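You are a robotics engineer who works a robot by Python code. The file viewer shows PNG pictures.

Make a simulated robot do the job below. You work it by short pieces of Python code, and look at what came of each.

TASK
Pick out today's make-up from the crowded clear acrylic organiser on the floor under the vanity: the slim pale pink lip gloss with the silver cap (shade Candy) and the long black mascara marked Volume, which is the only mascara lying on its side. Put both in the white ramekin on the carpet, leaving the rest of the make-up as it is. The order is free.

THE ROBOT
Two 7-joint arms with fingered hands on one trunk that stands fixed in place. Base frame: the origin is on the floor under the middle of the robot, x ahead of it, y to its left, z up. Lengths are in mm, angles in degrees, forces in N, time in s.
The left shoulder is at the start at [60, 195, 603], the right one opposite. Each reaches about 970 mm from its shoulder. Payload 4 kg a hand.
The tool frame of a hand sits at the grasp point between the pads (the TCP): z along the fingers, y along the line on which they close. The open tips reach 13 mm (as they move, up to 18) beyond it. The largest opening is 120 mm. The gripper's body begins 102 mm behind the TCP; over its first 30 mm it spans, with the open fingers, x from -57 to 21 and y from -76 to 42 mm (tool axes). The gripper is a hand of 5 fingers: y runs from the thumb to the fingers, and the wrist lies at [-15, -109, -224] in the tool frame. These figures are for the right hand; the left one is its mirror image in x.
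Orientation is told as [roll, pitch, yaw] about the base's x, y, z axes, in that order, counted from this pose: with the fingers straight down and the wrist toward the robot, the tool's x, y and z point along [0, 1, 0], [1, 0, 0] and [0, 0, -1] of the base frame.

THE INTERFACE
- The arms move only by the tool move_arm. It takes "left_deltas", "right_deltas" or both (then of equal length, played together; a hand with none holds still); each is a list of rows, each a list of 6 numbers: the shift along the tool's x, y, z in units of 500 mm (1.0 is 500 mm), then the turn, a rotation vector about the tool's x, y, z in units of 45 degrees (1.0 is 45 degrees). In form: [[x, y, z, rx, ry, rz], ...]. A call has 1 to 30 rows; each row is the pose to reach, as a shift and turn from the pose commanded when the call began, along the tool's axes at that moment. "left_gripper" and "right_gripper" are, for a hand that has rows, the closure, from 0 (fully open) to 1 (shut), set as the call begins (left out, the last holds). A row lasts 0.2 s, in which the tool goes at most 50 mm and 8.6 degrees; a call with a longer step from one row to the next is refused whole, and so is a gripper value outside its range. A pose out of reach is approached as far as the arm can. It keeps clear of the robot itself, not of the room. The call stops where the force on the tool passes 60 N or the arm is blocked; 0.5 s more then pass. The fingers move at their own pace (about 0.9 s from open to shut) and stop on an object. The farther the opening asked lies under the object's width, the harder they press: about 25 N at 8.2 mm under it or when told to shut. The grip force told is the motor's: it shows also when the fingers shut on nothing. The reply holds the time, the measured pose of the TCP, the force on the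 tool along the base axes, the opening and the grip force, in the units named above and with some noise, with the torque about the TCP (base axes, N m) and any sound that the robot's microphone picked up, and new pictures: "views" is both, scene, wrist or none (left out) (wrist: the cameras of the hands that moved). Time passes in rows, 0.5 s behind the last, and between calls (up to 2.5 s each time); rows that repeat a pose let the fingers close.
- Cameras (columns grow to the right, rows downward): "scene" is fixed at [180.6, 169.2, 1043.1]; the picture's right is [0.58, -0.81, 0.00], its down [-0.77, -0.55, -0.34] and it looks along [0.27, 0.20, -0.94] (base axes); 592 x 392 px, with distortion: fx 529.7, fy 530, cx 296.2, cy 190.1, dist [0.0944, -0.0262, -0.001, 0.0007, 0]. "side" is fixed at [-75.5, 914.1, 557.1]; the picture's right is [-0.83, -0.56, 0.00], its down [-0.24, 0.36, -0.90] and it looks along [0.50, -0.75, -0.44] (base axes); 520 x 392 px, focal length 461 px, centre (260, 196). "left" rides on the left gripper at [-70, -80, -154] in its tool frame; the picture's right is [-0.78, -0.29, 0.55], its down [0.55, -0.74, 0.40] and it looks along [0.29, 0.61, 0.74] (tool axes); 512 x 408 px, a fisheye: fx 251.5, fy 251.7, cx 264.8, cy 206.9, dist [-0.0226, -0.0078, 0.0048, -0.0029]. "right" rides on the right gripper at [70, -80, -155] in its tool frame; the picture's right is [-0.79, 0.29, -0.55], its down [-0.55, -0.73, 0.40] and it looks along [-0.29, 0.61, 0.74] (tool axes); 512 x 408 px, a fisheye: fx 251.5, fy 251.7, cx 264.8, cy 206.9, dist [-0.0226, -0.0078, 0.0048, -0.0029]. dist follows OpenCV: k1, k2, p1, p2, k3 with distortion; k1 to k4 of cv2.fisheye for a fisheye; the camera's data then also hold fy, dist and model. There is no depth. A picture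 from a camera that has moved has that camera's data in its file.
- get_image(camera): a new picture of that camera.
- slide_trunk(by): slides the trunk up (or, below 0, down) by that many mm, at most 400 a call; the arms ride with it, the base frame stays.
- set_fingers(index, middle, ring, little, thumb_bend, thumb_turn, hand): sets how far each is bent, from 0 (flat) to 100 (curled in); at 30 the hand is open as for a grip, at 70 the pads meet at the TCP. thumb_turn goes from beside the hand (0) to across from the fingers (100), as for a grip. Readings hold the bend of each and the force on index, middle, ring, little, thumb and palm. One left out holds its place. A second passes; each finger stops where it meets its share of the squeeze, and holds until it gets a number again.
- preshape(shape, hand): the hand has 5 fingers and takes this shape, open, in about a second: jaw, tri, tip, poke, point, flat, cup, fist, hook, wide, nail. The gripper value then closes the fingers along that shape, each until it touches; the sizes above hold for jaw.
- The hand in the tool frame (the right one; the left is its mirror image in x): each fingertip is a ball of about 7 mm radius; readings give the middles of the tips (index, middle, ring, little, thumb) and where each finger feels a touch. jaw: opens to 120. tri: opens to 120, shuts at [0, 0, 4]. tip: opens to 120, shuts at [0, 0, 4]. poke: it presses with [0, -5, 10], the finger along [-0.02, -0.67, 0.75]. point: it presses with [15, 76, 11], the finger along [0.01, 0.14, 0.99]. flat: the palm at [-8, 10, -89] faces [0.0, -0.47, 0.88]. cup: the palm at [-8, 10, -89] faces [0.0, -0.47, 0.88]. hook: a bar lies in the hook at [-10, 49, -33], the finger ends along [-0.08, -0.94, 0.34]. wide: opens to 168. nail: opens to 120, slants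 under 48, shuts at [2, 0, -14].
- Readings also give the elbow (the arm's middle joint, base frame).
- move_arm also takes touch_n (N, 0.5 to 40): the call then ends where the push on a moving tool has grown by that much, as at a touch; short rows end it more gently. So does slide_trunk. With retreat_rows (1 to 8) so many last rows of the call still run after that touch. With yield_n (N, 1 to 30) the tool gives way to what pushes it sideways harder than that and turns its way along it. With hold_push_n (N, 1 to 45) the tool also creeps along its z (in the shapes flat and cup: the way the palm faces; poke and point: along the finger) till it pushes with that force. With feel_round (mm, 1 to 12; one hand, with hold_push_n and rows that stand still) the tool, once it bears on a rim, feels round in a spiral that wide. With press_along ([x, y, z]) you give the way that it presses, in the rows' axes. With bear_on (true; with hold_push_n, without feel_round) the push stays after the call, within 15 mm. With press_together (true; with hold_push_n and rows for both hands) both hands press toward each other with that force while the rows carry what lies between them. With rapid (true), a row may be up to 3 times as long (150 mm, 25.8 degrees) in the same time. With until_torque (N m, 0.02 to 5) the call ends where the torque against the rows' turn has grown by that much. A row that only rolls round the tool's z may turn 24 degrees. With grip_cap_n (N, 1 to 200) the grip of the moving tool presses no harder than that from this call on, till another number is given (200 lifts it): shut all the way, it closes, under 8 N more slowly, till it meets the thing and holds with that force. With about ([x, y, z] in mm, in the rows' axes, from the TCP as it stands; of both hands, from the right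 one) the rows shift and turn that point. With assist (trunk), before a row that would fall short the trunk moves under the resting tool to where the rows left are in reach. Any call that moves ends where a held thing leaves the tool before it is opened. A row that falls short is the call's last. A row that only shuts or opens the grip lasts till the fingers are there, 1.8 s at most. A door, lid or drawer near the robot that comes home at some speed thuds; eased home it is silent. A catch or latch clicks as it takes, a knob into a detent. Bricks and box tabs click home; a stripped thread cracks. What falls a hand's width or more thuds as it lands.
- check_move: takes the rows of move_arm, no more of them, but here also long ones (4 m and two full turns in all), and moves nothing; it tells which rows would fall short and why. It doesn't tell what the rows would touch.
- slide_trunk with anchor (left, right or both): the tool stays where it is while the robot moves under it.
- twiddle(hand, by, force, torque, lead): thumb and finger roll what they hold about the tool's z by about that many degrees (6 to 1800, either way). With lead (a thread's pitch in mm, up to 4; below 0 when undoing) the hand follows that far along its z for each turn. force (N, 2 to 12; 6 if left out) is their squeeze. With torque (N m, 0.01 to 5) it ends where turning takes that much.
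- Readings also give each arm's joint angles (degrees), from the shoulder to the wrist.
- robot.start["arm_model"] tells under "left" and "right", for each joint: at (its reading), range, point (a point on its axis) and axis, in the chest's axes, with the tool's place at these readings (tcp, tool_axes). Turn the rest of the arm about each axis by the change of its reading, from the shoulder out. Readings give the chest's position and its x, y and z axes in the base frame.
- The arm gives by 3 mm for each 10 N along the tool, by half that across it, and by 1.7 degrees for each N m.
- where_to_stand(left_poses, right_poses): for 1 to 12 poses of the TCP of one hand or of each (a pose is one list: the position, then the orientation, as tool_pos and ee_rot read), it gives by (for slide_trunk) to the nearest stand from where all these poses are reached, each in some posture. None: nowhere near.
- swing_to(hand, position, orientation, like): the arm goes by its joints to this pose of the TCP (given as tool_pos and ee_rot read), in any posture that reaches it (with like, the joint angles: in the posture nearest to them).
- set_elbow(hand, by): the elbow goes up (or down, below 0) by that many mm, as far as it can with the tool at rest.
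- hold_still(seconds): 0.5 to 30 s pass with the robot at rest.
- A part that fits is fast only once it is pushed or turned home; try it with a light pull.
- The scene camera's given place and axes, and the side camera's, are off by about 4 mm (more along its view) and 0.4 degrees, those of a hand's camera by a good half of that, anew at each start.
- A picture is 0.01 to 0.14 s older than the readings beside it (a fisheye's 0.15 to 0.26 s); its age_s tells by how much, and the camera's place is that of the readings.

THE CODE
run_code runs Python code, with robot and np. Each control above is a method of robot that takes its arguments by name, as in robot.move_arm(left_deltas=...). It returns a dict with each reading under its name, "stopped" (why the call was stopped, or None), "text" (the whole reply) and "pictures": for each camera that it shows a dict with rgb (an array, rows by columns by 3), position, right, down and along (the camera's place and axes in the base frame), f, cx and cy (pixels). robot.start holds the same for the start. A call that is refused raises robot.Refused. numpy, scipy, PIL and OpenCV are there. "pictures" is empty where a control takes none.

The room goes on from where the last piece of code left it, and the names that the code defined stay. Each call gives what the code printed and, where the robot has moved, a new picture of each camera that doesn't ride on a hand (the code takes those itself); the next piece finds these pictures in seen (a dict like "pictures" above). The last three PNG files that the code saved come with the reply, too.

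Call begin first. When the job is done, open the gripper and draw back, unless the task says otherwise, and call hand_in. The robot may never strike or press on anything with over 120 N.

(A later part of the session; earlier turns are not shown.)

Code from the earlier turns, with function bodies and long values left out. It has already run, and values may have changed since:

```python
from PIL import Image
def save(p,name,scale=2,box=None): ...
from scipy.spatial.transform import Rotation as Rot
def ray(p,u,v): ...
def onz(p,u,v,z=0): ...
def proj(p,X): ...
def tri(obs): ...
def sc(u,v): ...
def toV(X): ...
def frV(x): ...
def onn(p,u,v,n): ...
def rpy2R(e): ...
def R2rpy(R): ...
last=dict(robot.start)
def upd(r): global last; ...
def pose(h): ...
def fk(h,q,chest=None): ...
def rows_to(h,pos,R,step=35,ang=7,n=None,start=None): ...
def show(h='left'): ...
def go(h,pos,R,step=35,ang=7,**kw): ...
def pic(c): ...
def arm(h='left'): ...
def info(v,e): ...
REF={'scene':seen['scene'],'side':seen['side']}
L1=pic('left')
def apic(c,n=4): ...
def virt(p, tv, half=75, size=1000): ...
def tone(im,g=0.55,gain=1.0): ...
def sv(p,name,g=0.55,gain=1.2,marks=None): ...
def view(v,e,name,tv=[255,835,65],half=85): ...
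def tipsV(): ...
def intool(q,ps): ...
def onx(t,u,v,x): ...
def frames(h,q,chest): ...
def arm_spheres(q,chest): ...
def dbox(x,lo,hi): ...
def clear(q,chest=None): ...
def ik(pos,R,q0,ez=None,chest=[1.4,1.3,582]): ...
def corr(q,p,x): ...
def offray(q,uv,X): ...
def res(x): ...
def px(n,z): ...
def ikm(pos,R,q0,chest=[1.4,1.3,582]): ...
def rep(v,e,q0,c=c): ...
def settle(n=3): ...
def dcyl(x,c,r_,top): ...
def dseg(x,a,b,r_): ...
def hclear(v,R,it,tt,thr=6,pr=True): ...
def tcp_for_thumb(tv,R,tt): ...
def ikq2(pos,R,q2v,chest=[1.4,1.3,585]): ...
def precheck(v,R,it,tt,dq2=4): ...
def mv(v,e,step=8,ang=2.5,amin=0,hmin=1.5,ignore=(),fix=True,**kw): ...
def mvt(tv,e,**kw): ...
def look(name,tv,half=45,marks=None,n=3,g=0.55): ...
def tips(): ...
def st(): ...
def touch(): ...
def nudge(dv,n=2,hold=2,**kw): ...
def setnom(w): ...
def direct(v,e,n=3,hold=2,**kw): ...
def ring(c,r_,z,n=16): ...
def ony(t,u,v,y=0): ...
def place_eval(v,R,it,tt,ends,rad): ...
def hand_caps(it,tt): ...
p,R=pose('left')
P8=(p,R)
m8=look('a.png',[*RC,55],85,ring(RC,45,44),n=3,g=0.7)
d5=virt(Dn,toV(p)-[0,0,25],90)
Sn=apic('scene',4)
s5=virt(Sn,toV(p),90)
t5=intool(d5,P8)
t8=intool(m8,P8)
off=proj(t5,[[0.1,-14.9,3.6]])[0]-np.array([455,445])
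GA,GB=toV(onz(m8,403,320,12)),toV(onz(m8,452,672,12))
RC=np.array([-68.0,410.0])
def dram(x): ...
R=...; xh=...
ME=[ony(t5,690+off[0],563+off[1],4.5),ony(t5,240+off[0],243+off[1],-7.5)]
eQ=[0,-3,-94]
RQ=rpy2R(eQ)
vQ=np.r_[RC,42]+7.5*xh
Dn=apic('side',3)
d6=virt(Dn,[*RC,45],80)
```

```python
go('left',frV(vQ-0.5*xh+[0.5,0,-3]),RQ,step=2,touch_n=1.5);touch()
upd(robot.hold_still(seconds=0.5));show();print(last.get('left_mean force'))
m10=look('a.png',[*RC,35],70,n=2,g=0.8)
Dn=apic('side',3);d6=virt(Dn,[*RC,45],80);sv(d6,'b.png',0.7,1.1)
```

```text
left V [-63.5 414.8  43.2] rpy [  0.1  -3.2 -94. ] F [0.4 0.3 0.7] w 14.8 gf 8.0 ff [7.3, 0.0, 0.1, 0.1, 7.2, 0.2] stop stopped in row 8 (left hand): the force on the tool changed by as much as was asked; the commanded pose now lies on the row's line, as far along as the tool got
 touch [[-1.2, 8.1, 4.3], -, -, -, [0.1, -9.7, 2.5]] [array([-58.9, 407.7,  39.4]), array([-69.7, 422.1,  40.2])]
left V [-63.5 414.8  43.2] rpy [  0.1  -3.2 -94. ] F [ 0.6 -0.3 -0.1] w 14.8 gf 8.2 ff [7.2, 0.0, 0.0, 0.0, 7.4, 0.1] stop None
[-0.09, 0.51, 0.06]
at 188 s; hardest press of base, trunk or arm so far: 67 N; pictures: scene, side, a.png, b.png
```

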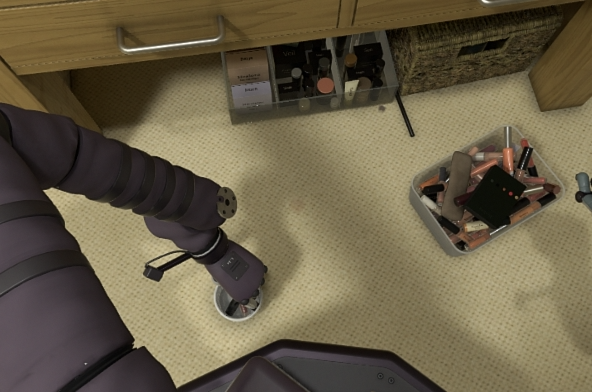

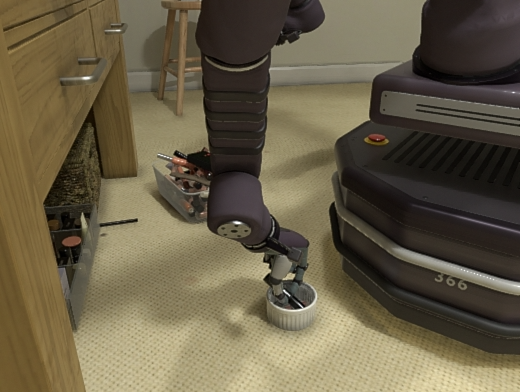

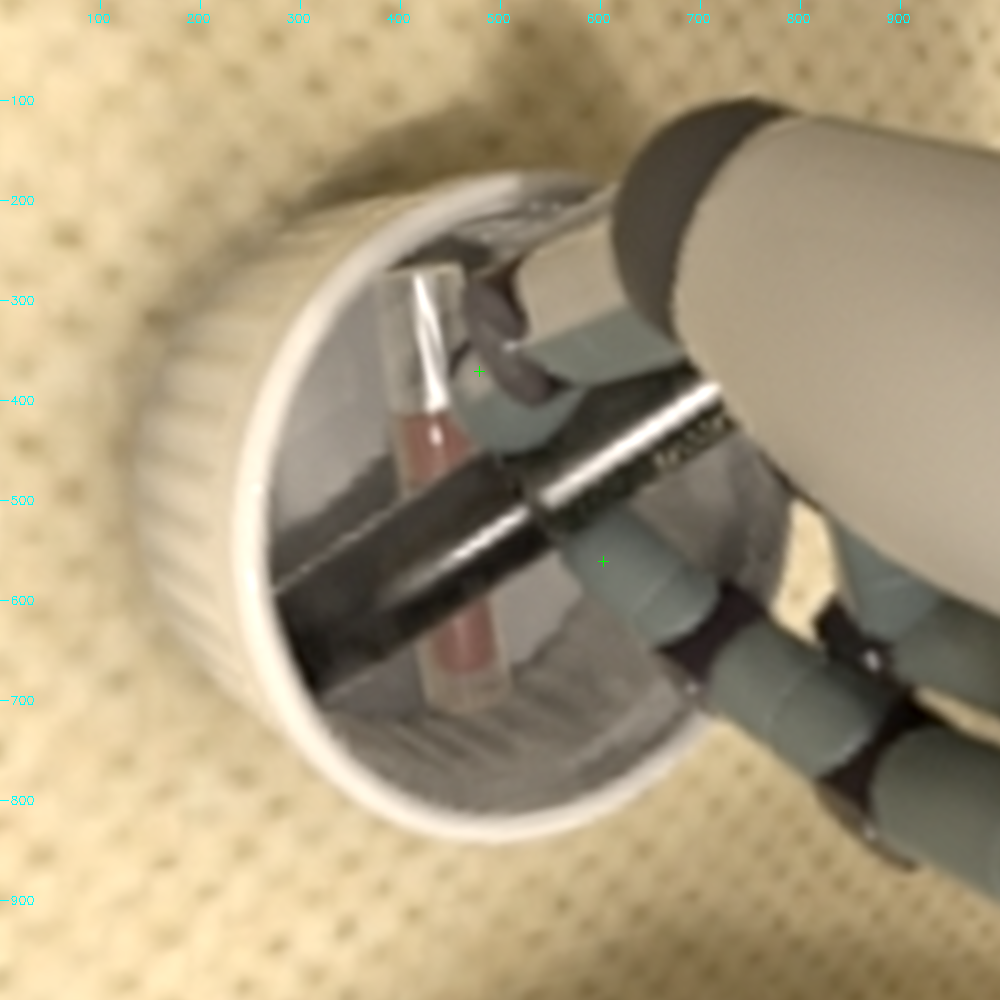

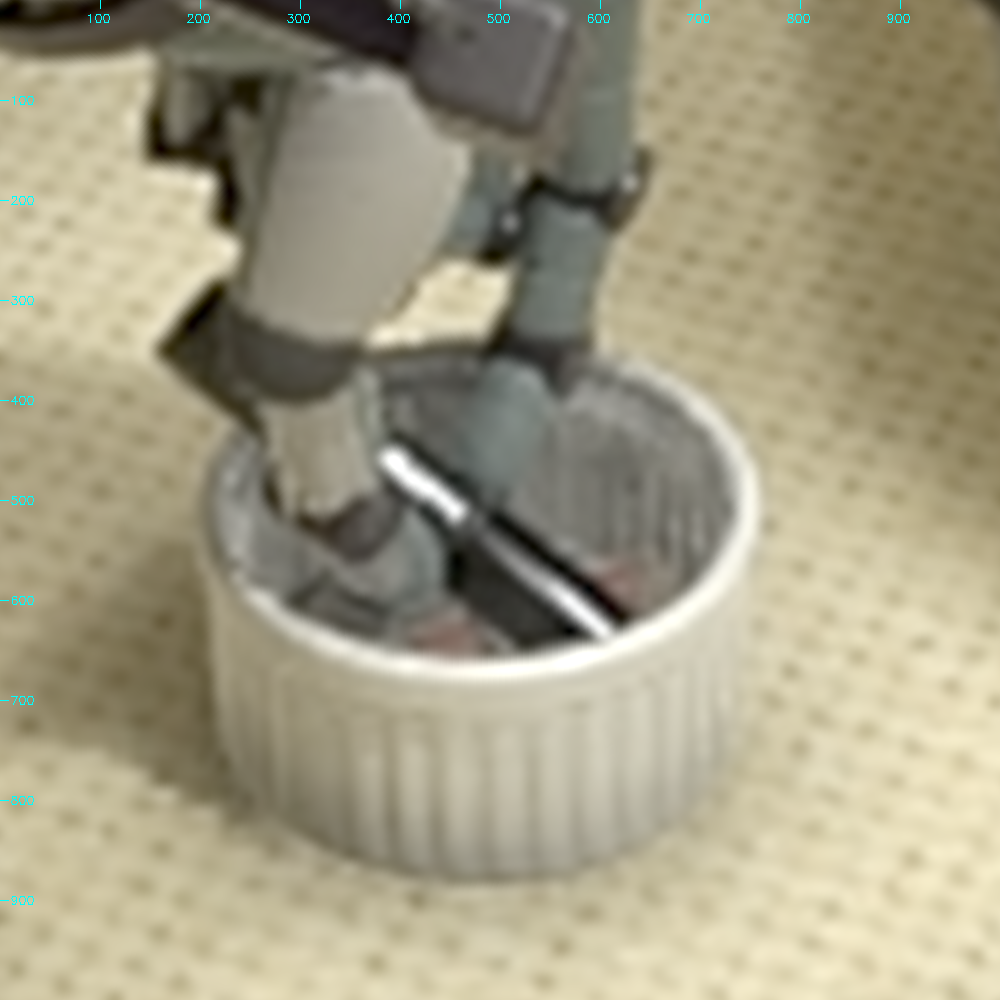

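```python
nudge([0,0,-2],n=2,hold=1,touch_n=2.0)
r=upd(robot.move_arm(left_deltas=[[0]*6]*6,left_gripper=1-22/120));show();touch()
m11=look('a.png',[*RC,35],70,n=2,g=0.8)
```

```text
left V [-63.4 414.9  43.1] rpy [  0.1  -3.2 -94. ] F [-0.3 -1.   0.7] w 15.1 gf 7.7 ff [7.3, 0.0, 0.1, 0.0, 7.3, 0.0] stop stopped in row 3 (left hand): the force on the tool changed by as much as was asked; the commanded pose now lies on the row's line, as far along as the tool got
 thumb [-73.1 426.3  39.6] idx [-55.5 405.   39.9]
 touch [[-0.9, 8.2, 4.2], -, -, -, [-0.7, -10.9, 2.5]] [array([-58.6, 407.9,  39.4]), array([-71. , 422.5,  40. ])]
left V [-63.4 414.9  42.9] rpy [  0.1  -3.2 -94. ] F [-0.3  0.   0.7] w 22.8 gf 0.1 ff [0.0, 0.0, 0.0, 0.1, 0.1, 0.1] stop None
 no touch
at 191 s; hardest press of base, trunk or arm so far: 67 N; pictures: scene, side, a.png
```

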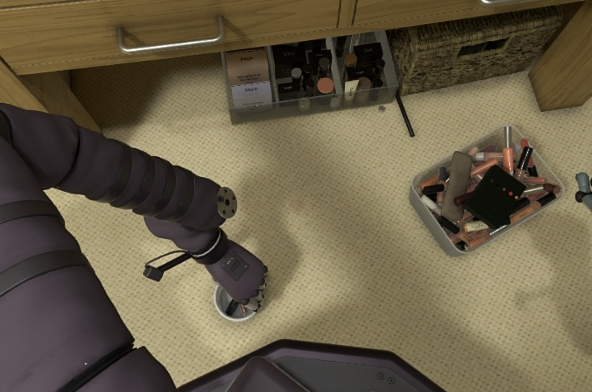

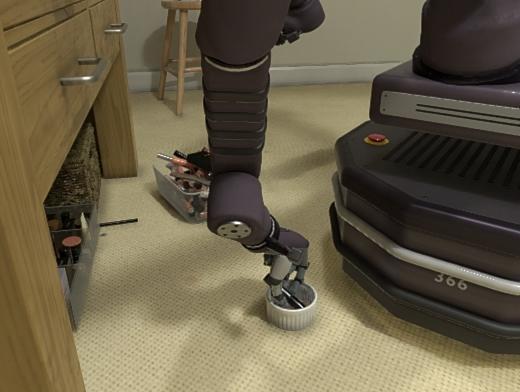

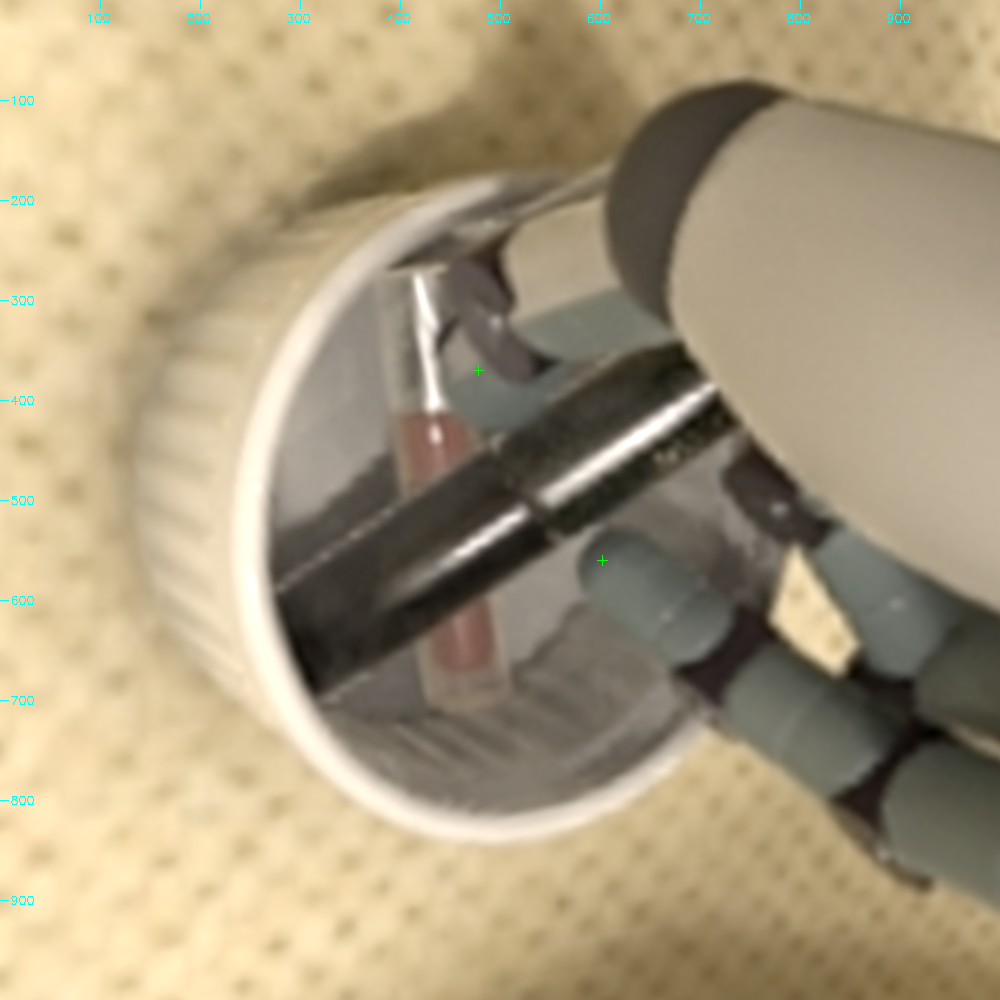

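```python
p,R=pose('left')
go('left',p+np.array([0,0,45.]),R,step=6);touch()
go('left',frV([-40,460,135]),rpy2R([0,0,-45]),step=12,ang=4);st()
upd(robot.hold_still(seconds=2))
f1=look('a.png',[*RC,35],70,n=6,g=0.7)
Dn=apic('side',3);d7=virt(Dn,[*RC,35],80);sv(d7,'b.png',0.8,1.1)
```

```text
left V [-62.2 413.9  88.1] rpy [  0.1  -3.2 -94. ] F [0.  0.3 0.3] w 22.8 gf 0.0 ff [0.1, 0.0, 0.0, 0.1, 0.1, 0.0] stop None
 no touch
left V [-40.  459.4 133.7] rpy [  0.    0.1 -45.1] F [ 0.2 -0.5 -0.7] w 22.8 gf 0.1 ff [0.0, 0.1, 0.0, 0.0, 0.1, 0.0] stop None
 q [  84.7   48.8   35.1  130.6   -8.6    0.2 -102.4] elbow [-299.   454.2  687.8] chest 589.3 clear (136.9, 'fore', 'h1')
at 198 s; hardest press of base, trunk or arm so far: 67 N; pictures: scene, side, a.png, b.png
```

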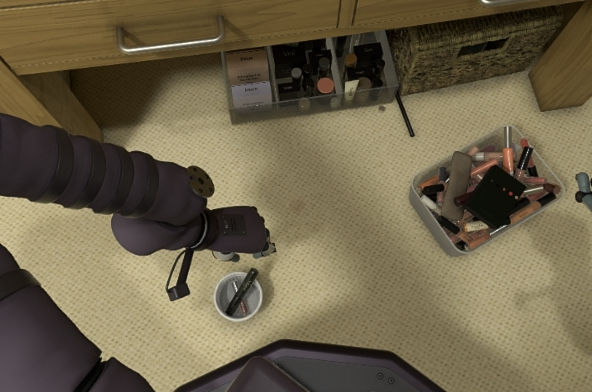

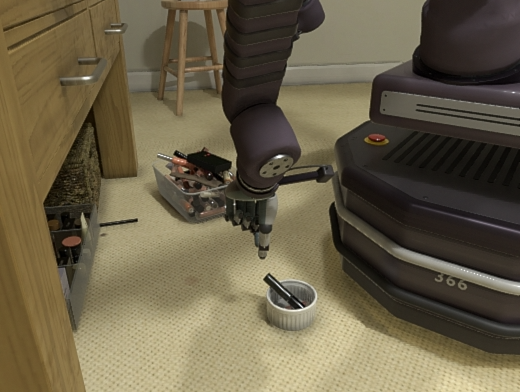

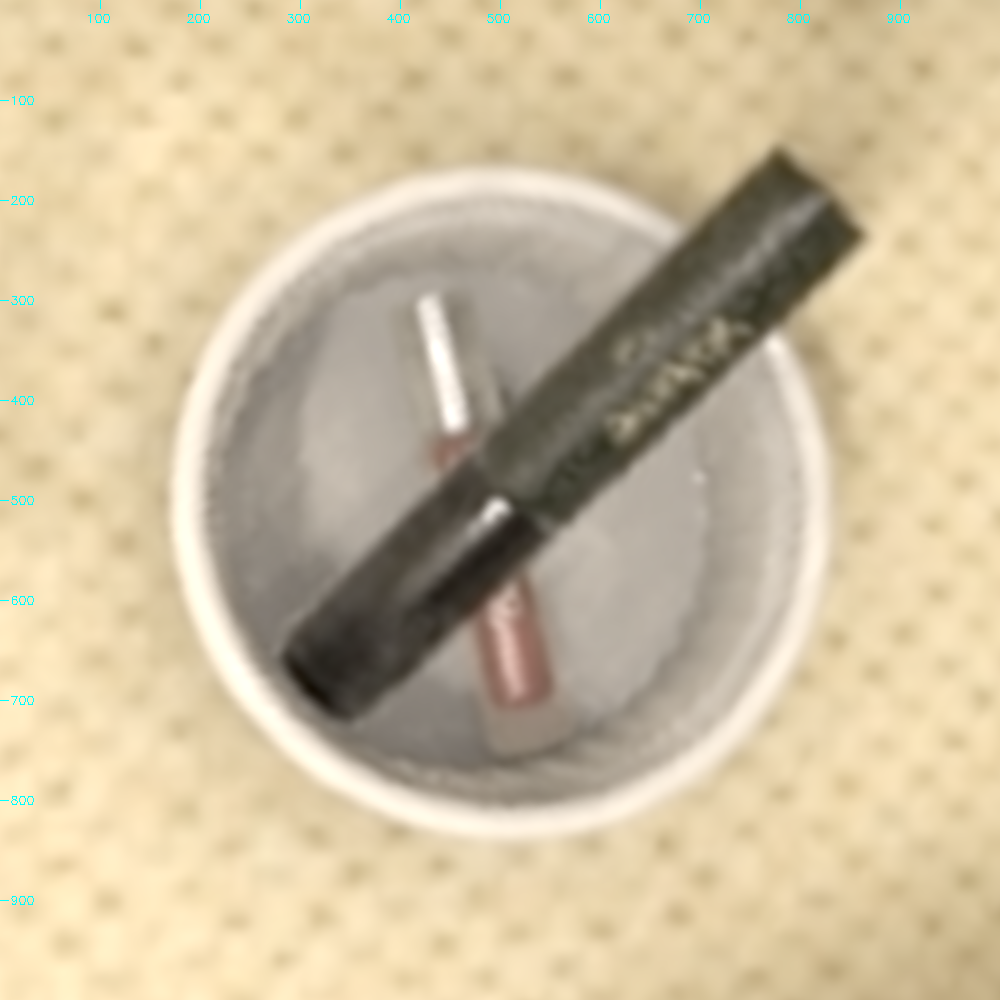

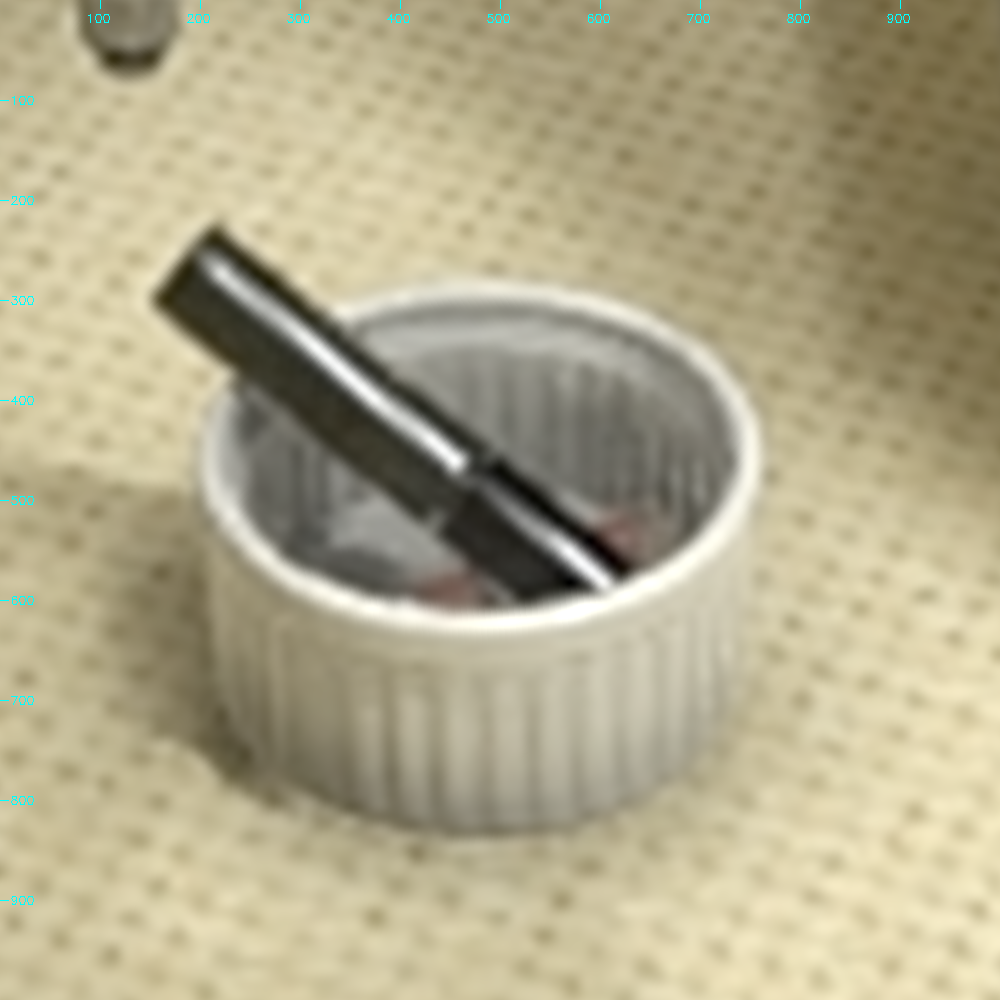

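```python
go('left',frV([70,560,200]),rpy2R([0,-10,15]),step=25,ang=5);st()
go('left',frV([180.7,700.6,184]),rpy2R([0,-19.7,45.2]),step=20,ang=5);st()
upd(robot.hold_still(seconds=0.6));LE=apic('left',3)
a=virt(L1,[170,880,60],190,800);b=virt(LE,[170,880,60],190,800)
Image.fromarray(np.hstack([tone(a['rgb'],0.55,1.2),tone(b['rgb'],0.55,1.2)])).save('a.png')
go('left',frV([50,580,230]),rpy2R([0,-12,30]),step=25,ang=5);st()
go('left',np.array([310,435,260.]),rpy2R([0,0,0]),step=25,ang=5);st()
upd(robot.preshape(shape='jaw',hand='left'));upd(robot.preshape(shape='jaw',hand='right'))
r=upd(robot.hold_still(seconds=4));show();show('right');print(r['text'][-200:])
Sn=apic('scene',3)
def crop(p,box,s): return np.array(Image.fromarray(tone(p['rgb'],0.7,1.1)).crop(box).resize(((box[2]-box[0])*s,(box[3]-box[1])*s),Image.LANCZOS))
Image.fromarray(np.vstack([crop(REF['scene'],(100,0,592,150),3),crop(Sn,(100,0,592,150),3)])).save('b.png')
Image.fromarray(np.hstack([crop(REF['scene'],(190,130,592,340),2),crop(Sn,(190,130,592,340),2)])).save('c.png')
```

```text
left V [ 69.1 561.7 201.7] rpy [ 0.  -9.9 15.1] F [ 0.7 -0.2  0.6] w 22.8 gf 0.1 ff [0.0, 0.0, 0.0, 0.0, 0.0, 0.0] stop None
 q [ 83.6  60.   56.5 134.2  18.6 -53.8 -81.7] elbow [-292.   472.8  632.4] chest 589.7 clear (120.7, 'fore', 'h1b')
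left V [179.7 699.5 183.3] rpy [  0.2 -19.6  44.9] F [-0.7  0.7  0.4] w 22.8 gf 0.0 ff [0.0, 0.0, 0.0, 0.1, 0.0, 0.0] stop None
 q [ 60.9  81.4  60.7 102.7  18.8 -81.4 -75.8] elbow [-151.9  523.1  521.2] chest 589.6 clear (62.3, 'fore', 'h1')
left V [ 52.5 578.3 229.2] rpy [ -0.1 -12.   29.9] F [0.  0.  0.2] w 22.8 gf 0.1 ff [0.0, 0.0, 0.0, 0.0, 0.0, 0.1] stop None
 q [ 84.9  61.1  62.3 136.   23.3 -68.  -76.1] elbow [-295.5  469.7  628.4] chest 589.2 clear (124.5, 'fore', 'h1b')
left V [-88.2 528.9 260.1] rpy [ 0.1 -0.3  0.4] F [ 0.3  0.9 -0.3] w 22.8 gf 0.0 ff [0.0, 0.0, 0.1, 0.1, 0.1, 0.0] stop None
 q [108.   30.5  60.6 138.2  18.  -11.5 -85.3] elbow [-314.9  358.9  801. ] chest 589.7 clear (136.1, 'fore', 'h1b')
left V [-88.1 529.3 260.2] rpy [ 0.1 -0.2  0.5] F [-0.9  0.   0.1] w 112.6 gf 0.1 ff [0.0, 0.0, 0.0, 0.0, 0.1, 0.0] stop None
right V [470.4 427.8 296.6] rpy [ -0.2 -20.1  35.2] F [-0.8  0.2  0.6] w 115.3 gf 0.0 ff [0.0, 0.0, 0.1, 0.1, 0.0, 0.0] stop None
n, up): [-11.0, 579.0]
chest position: [0.3, -0.5, 589.7]
chest axes: [[1.0, 0.0, -0.0014], [0.0, 1.0, -0.0008], [0.0014, 0.0008, 1.0]]
hardest press of base, trunk or arm so far: 67 N
stops so far: 1
at 216 s; hardest press of base, trunk or arm so far: 67 N; pictures: scene, side, a.png, b.png, c.png
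```

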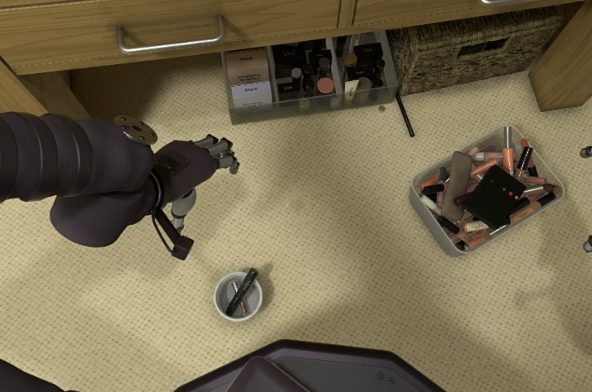

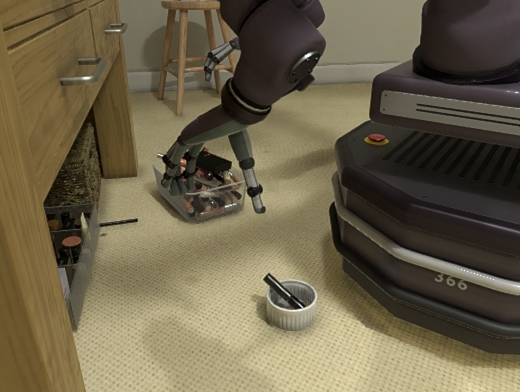

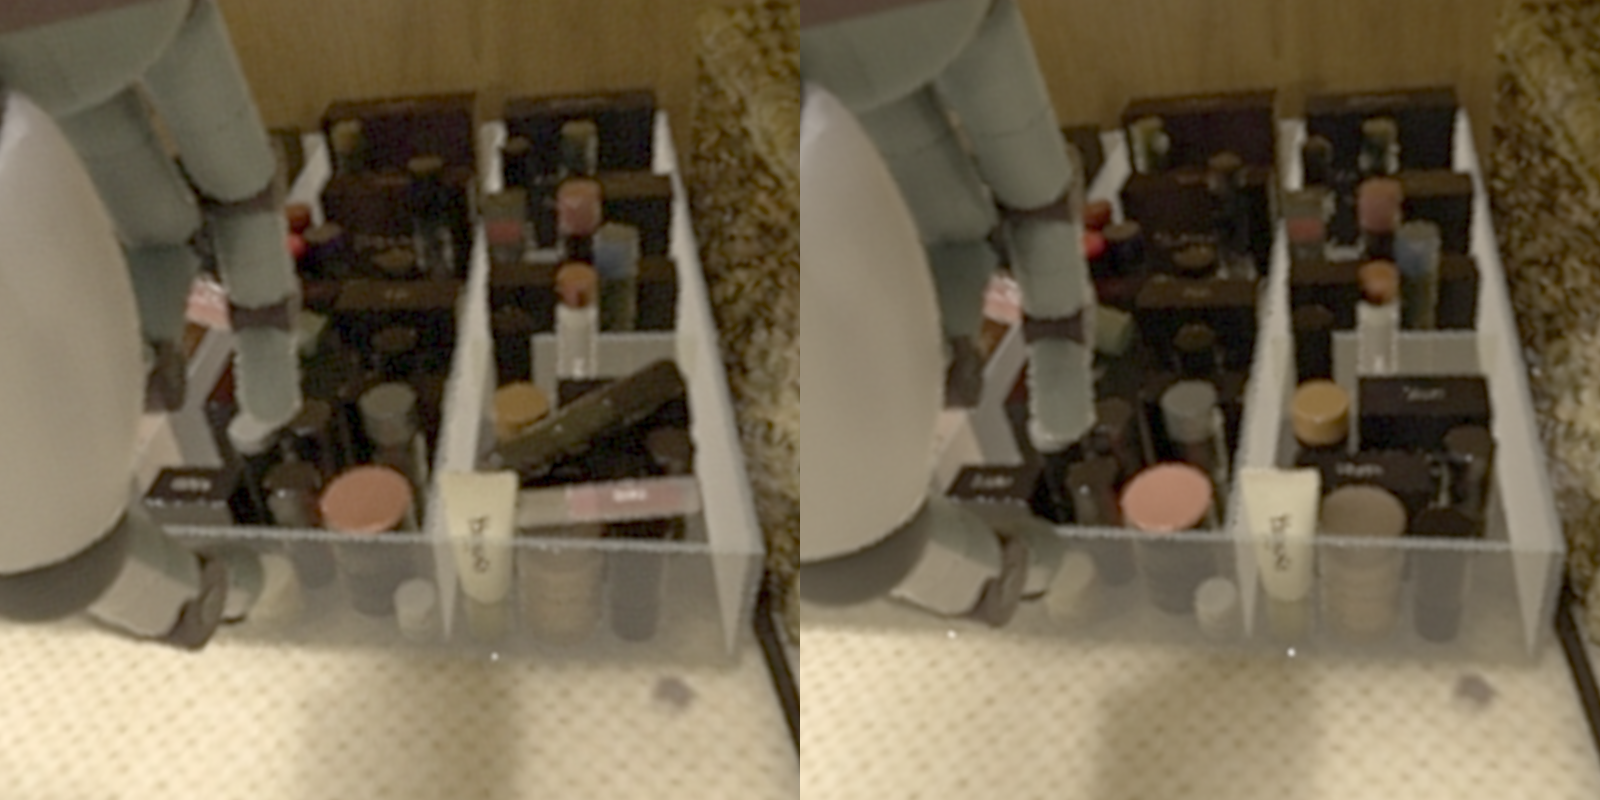

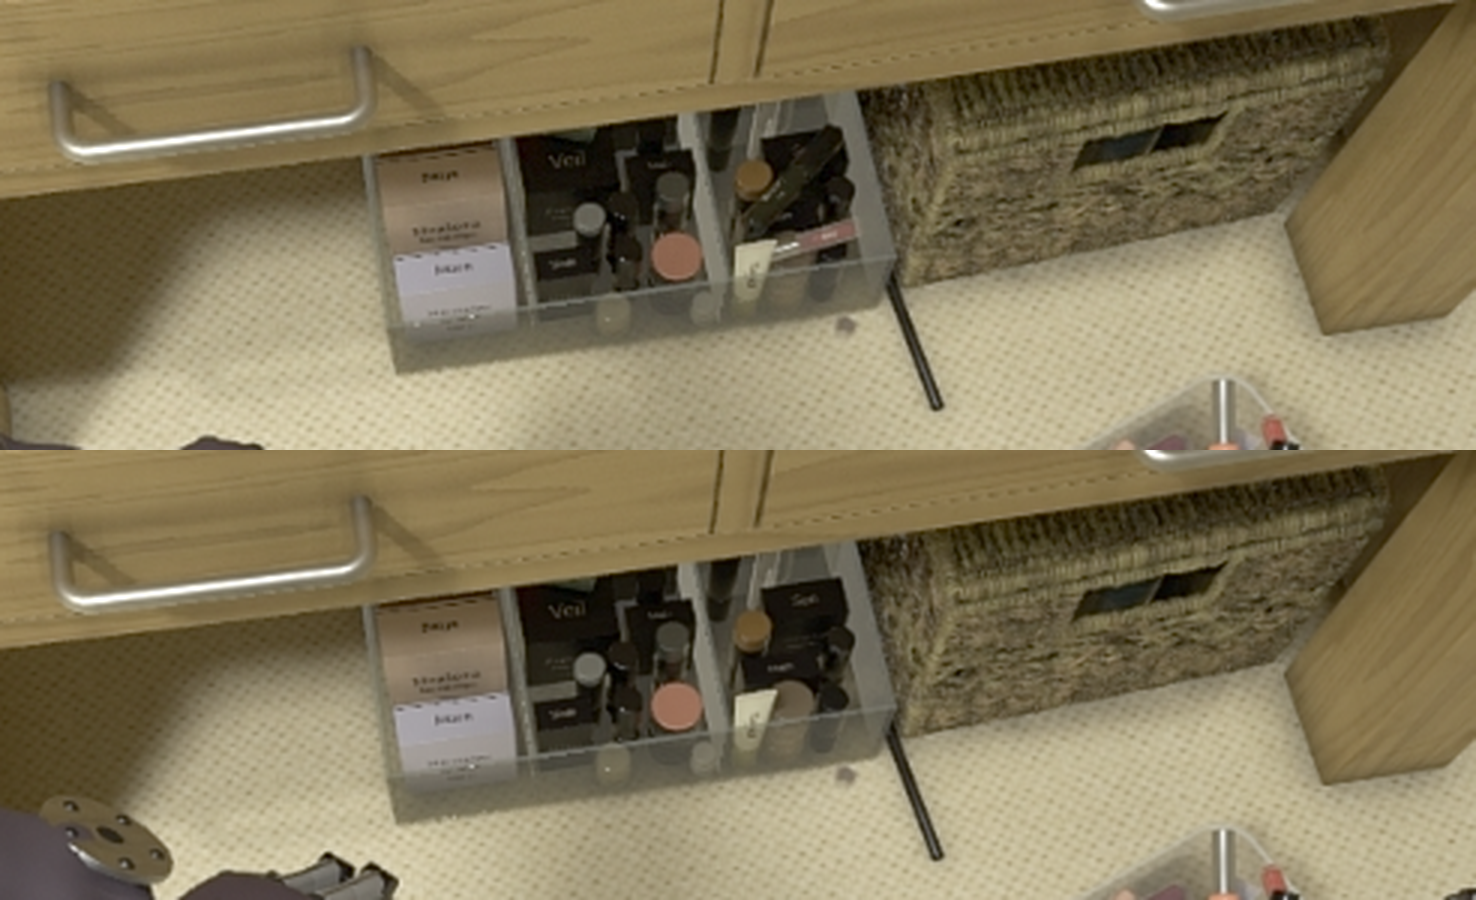

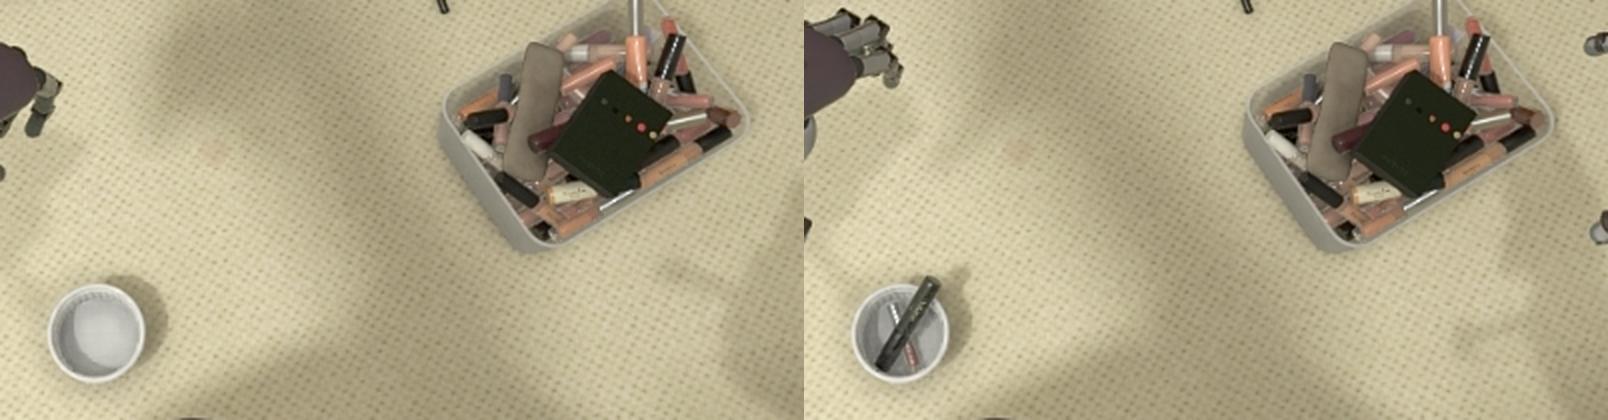

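Request:
hand_in()

```text
Handed in.
```

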